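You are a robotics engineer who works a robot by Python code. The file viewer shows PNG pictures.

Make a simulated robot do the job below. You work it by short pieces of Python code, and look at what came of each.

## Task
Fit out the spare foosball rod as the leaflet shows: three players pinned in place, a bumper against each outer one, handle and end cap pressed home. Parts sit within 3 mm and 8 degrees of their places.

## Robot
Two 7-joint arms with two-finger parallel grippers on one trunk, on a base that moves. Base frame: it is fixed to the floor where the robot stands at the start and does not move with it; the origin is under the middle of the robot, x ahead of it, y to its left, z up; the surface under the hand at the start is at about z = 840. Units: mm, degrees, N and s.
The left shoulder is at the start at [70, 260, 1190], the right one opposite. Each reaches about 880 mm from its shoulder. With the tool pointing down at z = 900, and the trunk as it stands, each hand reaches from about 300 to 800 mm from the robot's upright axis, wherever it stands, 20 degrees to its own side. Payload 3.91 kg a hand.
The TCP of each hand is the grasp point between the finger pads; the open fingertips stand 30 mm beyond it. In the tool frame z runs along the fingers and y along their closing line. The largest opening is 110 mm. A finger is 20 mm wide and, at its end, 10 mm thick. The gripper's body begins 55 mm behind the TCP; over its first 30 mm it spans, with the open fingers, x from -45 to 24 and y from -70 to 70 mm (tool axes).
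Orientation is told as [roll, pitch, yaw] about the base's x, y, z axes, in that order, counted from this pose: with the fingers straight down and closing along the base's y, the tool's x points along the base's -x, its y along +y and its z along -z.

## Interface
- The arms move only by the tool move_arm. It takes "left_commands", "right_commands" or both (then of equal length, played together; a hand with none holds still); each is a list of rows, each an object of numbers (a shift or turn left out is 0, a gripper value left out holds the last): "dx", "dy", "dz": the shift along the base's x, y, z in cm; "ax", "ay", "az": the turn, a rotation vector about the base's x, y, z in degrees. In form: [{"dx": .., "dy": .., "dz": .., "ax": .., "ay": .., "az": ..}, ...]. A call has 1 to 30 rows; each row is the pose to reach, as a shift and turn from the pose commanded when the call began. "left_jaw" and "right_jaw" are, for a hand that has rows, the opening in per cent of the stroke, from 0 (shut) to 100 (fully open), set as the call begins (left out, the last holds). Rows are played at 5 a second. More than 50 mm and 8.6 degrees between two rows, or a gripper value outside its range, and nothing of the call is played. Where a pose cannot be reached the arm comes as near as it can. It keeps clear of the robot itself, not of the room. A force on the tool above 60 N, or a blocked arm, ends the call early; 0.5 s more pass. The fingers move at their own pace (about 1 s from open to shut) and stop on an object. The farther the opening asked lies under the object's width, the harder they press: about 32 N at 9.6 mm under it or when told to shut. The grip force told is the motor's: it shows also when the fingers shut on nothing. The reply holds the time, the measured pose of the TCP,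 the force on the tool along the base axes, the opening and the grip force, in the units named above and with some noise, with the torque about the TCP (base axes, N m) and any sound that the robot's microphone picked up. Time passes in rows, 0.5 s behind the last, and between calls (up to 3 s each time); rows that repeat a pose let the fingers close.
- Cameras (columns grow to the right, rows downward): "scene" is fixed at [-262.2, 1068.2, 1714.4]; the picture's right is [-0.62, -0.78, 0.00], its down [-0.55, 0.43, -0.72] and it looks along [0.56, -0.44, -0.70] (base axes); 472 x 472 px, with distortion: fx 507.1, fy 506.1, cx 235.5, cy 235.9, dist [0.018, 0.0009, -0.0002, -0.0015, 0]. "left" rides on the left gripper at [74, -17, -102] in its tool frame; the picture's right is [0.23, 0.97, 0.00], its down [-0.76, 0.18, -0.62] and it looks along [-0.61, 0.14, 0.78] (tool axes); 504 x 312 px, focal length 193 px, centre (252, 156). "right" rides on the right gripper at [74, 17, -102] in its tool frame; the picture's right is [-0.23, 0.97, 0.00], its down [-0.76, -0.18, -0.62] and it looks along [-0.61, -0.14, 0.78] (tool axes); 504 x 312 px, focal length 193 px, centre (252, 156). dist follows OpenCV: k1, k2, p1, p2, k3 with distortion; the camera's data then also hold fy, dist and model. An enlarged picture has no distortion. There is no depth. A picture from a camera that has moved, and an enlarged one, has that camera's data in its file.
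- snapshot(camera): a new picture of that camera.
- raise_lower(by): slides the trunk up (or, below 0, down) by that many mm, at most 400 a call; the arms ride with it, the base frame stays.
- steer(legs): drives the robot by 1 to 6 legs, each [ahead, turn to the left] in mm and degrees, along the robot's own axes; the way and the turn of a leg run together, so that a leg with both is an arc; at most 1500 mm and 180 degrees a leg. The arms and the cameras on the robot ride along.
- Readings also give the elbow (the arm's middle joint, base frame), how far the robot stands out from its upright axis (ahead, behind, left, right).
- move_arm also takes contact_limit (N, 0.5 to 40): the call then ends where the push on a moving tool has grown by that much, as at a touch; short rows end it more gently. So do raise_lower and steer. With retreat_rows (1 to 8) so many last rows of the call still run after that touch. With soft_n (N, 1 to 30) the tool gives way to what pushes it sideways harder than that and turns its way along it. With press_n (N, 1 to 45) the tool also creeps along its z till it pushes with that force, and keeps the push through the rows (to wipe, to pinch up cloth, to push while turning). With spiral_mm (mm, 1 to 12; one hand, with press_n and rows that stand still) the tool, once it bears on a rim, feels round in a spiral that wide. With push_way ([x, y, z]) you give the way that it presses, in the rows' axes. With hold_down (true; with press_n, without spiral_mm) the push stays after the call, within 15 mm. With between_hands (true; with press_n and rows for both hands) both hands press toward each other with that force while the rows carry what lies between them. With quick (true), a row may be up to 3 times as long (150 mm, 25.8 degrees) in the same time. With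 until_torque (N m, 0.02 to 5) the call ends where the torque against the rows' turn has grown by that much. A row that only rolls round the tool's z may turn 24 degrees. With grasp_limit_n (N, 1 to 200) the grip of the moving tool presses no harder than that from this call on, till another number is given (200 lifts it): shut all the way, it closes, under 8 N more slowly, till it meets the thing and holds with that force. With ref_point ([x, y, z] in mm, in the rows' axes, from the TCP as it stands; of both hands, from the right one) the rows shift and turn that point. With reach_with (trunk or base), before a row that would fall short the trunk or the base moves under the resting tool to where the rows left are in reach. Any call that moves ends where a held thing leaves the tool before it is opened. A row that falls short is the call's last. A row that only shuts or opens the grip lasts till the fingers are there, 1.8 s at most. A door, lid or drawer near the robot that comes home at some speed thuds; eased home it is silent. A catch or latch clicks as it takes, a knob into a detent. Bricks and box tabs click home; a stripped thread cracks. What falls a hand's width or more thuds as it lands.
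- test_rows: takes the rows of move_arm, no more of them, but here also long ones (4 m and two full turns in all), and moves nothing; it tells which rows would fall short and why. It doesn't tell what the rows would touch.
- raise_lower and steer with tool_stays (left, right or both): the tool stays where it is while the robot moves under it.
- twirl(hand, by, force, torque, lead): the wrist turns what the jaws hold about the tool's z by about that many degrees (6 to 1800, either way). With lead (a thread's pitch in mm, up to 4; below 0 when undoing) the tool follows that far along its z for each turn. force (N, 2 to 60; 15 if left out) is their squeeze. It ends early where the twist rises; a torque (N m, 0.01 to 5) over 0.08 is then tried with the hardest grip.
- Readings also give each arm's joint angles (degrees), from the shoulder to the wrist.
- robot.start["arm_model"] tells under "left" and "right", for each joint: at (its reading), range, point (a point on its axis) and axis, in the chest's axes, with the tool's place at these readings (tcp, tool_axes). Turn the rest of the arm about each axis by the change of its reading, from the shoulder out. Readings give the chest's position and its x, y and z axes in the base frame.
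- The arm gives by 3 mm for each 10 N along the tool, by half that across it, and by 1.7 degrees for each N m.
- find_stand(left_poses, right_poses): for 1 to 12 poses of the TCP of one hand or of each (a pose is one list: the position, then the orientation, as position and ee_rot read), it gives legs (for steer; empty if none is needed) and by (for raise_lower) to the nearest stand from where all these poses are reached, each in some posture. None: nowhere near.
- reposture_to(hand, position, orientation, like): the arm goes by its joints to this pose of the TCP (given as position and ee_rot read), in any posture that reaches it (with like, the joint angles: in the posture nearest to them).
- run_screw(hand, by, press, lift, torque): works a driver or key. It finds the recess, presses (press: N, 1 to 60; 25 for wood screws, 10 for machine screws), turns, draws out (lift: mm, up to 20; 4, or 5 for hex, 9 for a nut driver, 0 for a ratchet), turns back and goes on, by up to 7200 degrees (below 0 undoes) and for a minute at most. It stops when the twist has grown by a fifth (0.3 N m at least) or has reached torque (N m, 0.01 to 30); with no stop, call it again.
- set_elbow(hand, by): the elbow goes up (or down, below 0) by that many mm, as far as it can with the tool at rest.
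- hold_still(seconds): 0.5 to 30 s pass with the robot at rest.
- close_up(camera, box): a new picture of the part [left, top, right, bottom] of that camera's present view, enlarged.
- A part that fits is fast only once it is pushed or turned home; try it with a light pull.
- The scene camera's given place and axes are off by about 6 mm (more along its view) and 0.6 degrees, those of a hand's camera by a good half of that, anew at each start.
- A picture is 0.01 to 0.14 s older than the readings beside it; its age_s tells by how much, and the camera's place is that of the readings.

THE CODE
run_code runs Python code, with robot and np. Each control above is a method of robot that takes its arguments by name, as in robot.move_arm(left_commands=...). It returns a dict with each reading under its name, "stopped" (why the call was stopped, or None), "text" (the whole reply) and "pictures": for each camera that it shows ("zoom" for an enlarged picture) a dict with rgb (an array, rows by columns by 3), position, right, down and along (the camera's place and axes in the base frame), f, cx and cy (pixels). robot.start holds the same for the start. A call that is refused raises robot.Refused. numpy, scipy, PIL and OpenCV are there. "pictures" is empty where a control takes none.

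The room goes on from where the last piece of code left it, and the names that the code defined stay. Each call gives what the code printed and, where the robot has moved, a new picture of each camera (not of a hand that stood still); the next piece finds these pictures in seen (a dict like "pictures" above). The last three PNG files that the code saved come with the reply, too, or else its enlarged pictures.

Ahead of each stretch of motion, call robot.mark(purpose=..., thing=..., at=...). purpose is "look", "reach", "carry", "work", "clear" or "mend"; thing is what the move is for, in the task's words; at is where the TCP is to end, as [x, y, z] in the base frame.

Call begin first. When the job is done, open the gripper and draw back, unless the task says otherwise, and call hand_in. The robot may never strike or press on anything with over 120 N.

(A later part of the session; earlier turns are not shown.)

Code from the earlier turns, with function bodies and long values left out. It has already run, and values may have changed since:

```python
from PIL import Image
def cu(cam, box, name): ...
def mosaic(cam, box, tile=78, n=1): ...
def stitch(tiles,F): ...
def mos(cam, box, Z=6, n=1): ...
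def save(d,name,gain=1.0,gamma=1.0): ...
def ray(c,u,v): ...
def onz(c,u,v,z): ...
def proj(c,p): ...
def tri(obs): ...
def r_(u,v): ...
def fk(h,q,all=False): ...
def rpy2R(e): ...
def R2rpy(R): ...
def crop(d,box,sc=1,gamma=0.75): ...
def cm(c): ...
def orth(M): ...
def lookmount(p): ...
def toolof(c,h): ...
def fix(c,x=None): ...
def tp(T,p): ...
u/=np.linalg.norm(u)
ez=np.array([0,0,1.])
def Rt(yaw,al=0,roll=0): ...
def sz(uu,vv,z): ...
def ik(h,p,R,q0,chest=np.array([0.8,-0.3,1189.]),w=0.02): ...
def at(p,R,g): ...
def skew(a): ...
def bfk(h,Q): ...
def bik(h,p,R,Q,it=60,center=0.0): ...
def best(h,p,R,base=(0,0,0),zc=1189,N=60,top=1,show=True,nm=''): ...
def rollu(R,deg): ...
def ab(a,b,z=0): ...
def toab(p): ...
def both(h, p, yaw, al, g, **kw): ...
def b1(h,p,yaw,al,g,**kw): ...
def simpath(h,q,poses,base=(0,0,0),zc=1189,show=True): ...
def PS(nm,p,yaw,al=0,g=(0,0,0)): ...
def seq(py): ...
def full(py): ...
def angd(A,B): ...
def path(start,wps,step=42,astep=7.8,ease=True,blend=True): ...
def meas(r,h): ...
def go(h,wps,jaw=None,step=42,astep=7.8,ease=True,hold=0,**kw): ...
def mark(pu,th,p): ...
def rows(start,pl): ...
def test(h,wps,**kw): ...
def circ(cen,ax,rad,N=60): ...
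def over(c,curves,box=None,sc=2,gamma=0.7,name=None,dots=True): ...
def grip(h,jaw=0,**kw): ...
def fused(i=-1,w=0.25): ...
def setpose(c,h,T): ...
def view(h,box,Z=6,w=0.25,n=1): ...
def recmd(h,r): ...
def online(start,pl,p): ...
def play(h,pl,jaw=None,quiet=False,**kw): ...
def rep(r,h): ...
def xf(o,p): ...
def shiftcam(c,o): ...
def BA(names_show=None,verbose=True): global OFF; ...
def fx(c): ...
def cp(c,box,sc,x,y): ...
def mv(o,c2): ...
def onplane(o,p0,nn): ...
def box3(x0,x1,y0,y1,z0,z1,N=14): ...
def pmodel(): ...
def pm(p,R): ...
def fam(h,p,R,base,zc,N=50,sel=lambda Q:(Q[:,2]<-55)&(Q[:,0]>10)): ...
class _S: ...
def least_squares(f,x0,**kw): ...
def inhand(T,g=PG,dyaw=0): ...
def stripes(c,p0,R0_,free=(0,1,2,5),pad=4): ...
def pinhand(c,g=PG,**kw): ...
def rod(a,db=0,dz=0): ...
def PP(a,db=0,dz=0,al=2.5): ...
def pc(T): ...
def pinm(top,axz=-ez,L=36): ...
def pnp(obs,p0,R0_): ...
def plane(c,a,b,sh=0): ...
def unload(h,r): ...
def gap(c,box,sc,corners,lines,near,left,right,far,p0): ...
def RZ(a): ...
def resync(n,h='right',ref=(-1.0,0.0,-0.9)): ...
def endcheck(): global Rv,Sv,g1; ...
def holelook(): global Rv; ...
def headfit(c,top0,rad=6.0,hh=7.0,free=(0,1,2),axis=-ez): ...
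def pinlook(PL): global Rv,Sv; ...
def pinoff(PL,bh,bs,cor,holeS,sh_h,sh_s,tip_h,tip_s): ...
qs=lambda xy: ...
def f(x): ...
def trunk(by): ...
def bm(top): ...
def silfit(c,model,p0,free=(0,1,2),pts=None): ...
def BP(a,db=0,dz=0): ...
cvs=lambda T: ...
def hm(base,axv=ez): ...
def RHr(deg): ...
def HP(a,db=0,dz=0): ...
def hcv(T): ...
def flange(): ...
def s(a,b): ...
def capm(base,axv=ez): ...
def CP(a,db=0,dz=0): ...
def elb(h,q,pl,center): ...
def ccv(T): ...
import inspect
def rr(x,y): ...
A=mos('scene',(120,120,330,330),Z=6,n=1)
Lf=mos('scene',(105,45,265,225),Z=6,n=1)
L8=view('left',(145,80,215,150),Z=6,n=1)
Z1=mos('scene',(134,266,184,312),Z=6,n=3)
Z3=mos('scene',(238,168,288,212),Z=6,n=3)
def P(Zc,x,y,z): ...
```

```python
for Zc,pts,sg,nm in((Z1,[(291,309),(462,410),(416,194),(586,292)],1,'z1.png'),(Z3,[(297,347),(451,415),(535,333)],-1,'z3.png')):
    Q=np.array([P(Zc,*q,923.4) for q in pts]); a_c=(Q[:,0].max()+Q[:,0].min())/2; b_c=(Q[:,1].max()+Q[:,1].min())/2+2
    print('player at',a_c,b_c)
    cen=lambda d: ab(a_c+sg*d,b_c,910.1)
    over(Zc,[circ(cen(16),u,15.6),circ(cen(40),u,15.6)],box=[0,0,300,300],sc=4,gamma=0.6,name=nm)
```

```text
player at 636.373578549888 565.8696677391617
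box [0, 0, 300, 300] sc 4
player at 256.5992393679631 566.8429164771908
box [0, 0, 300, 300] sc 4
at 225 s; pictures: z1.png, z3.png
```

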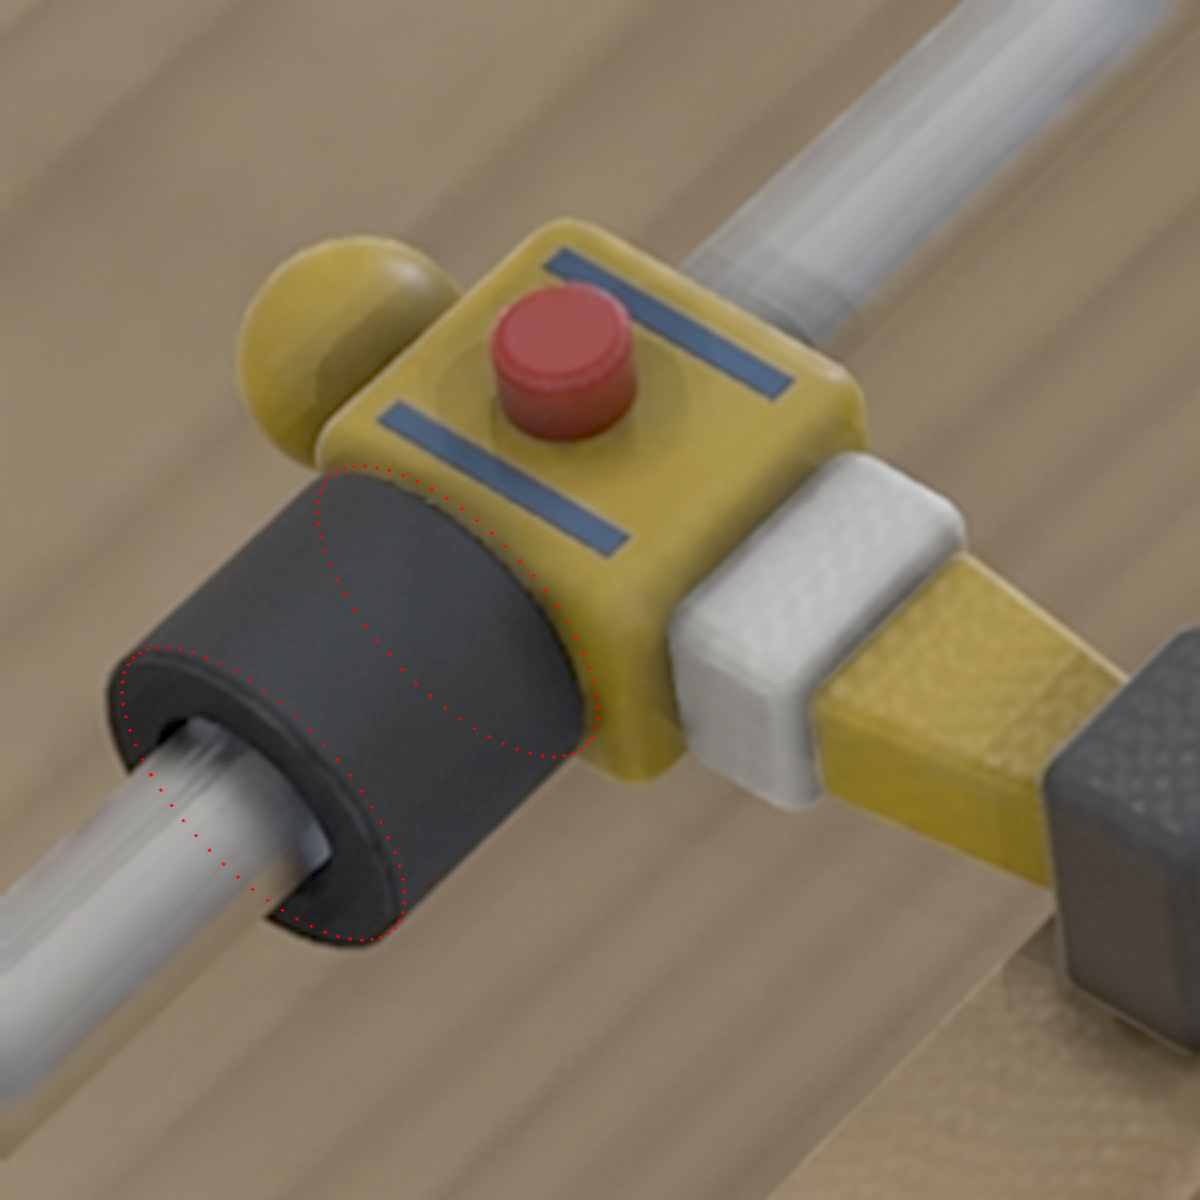

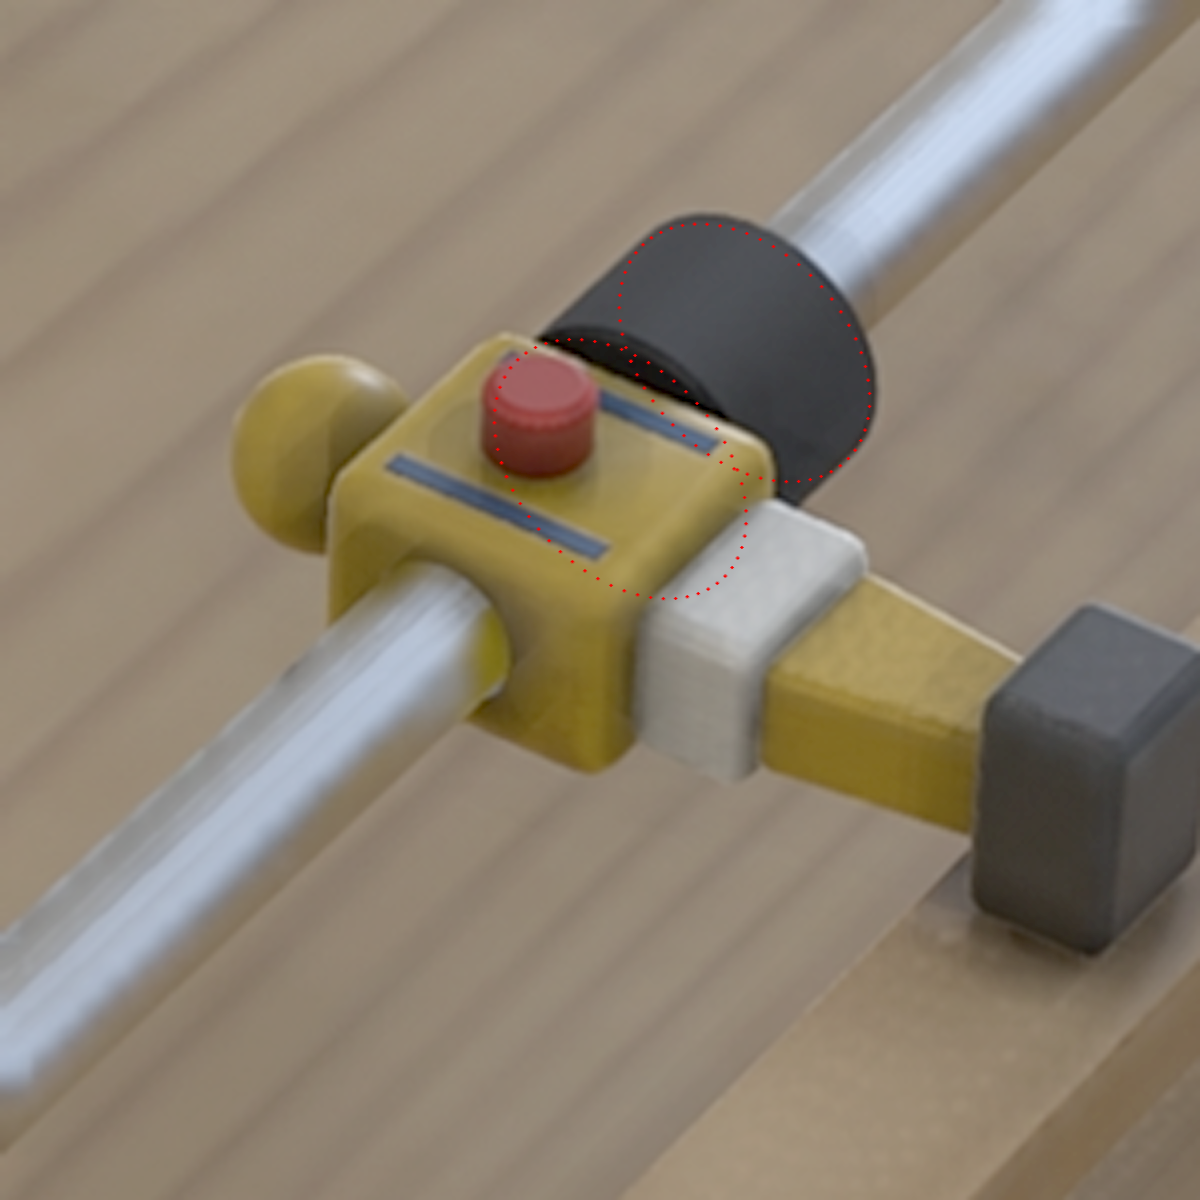

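Request:
hand_in()

```text
Handed in.
```

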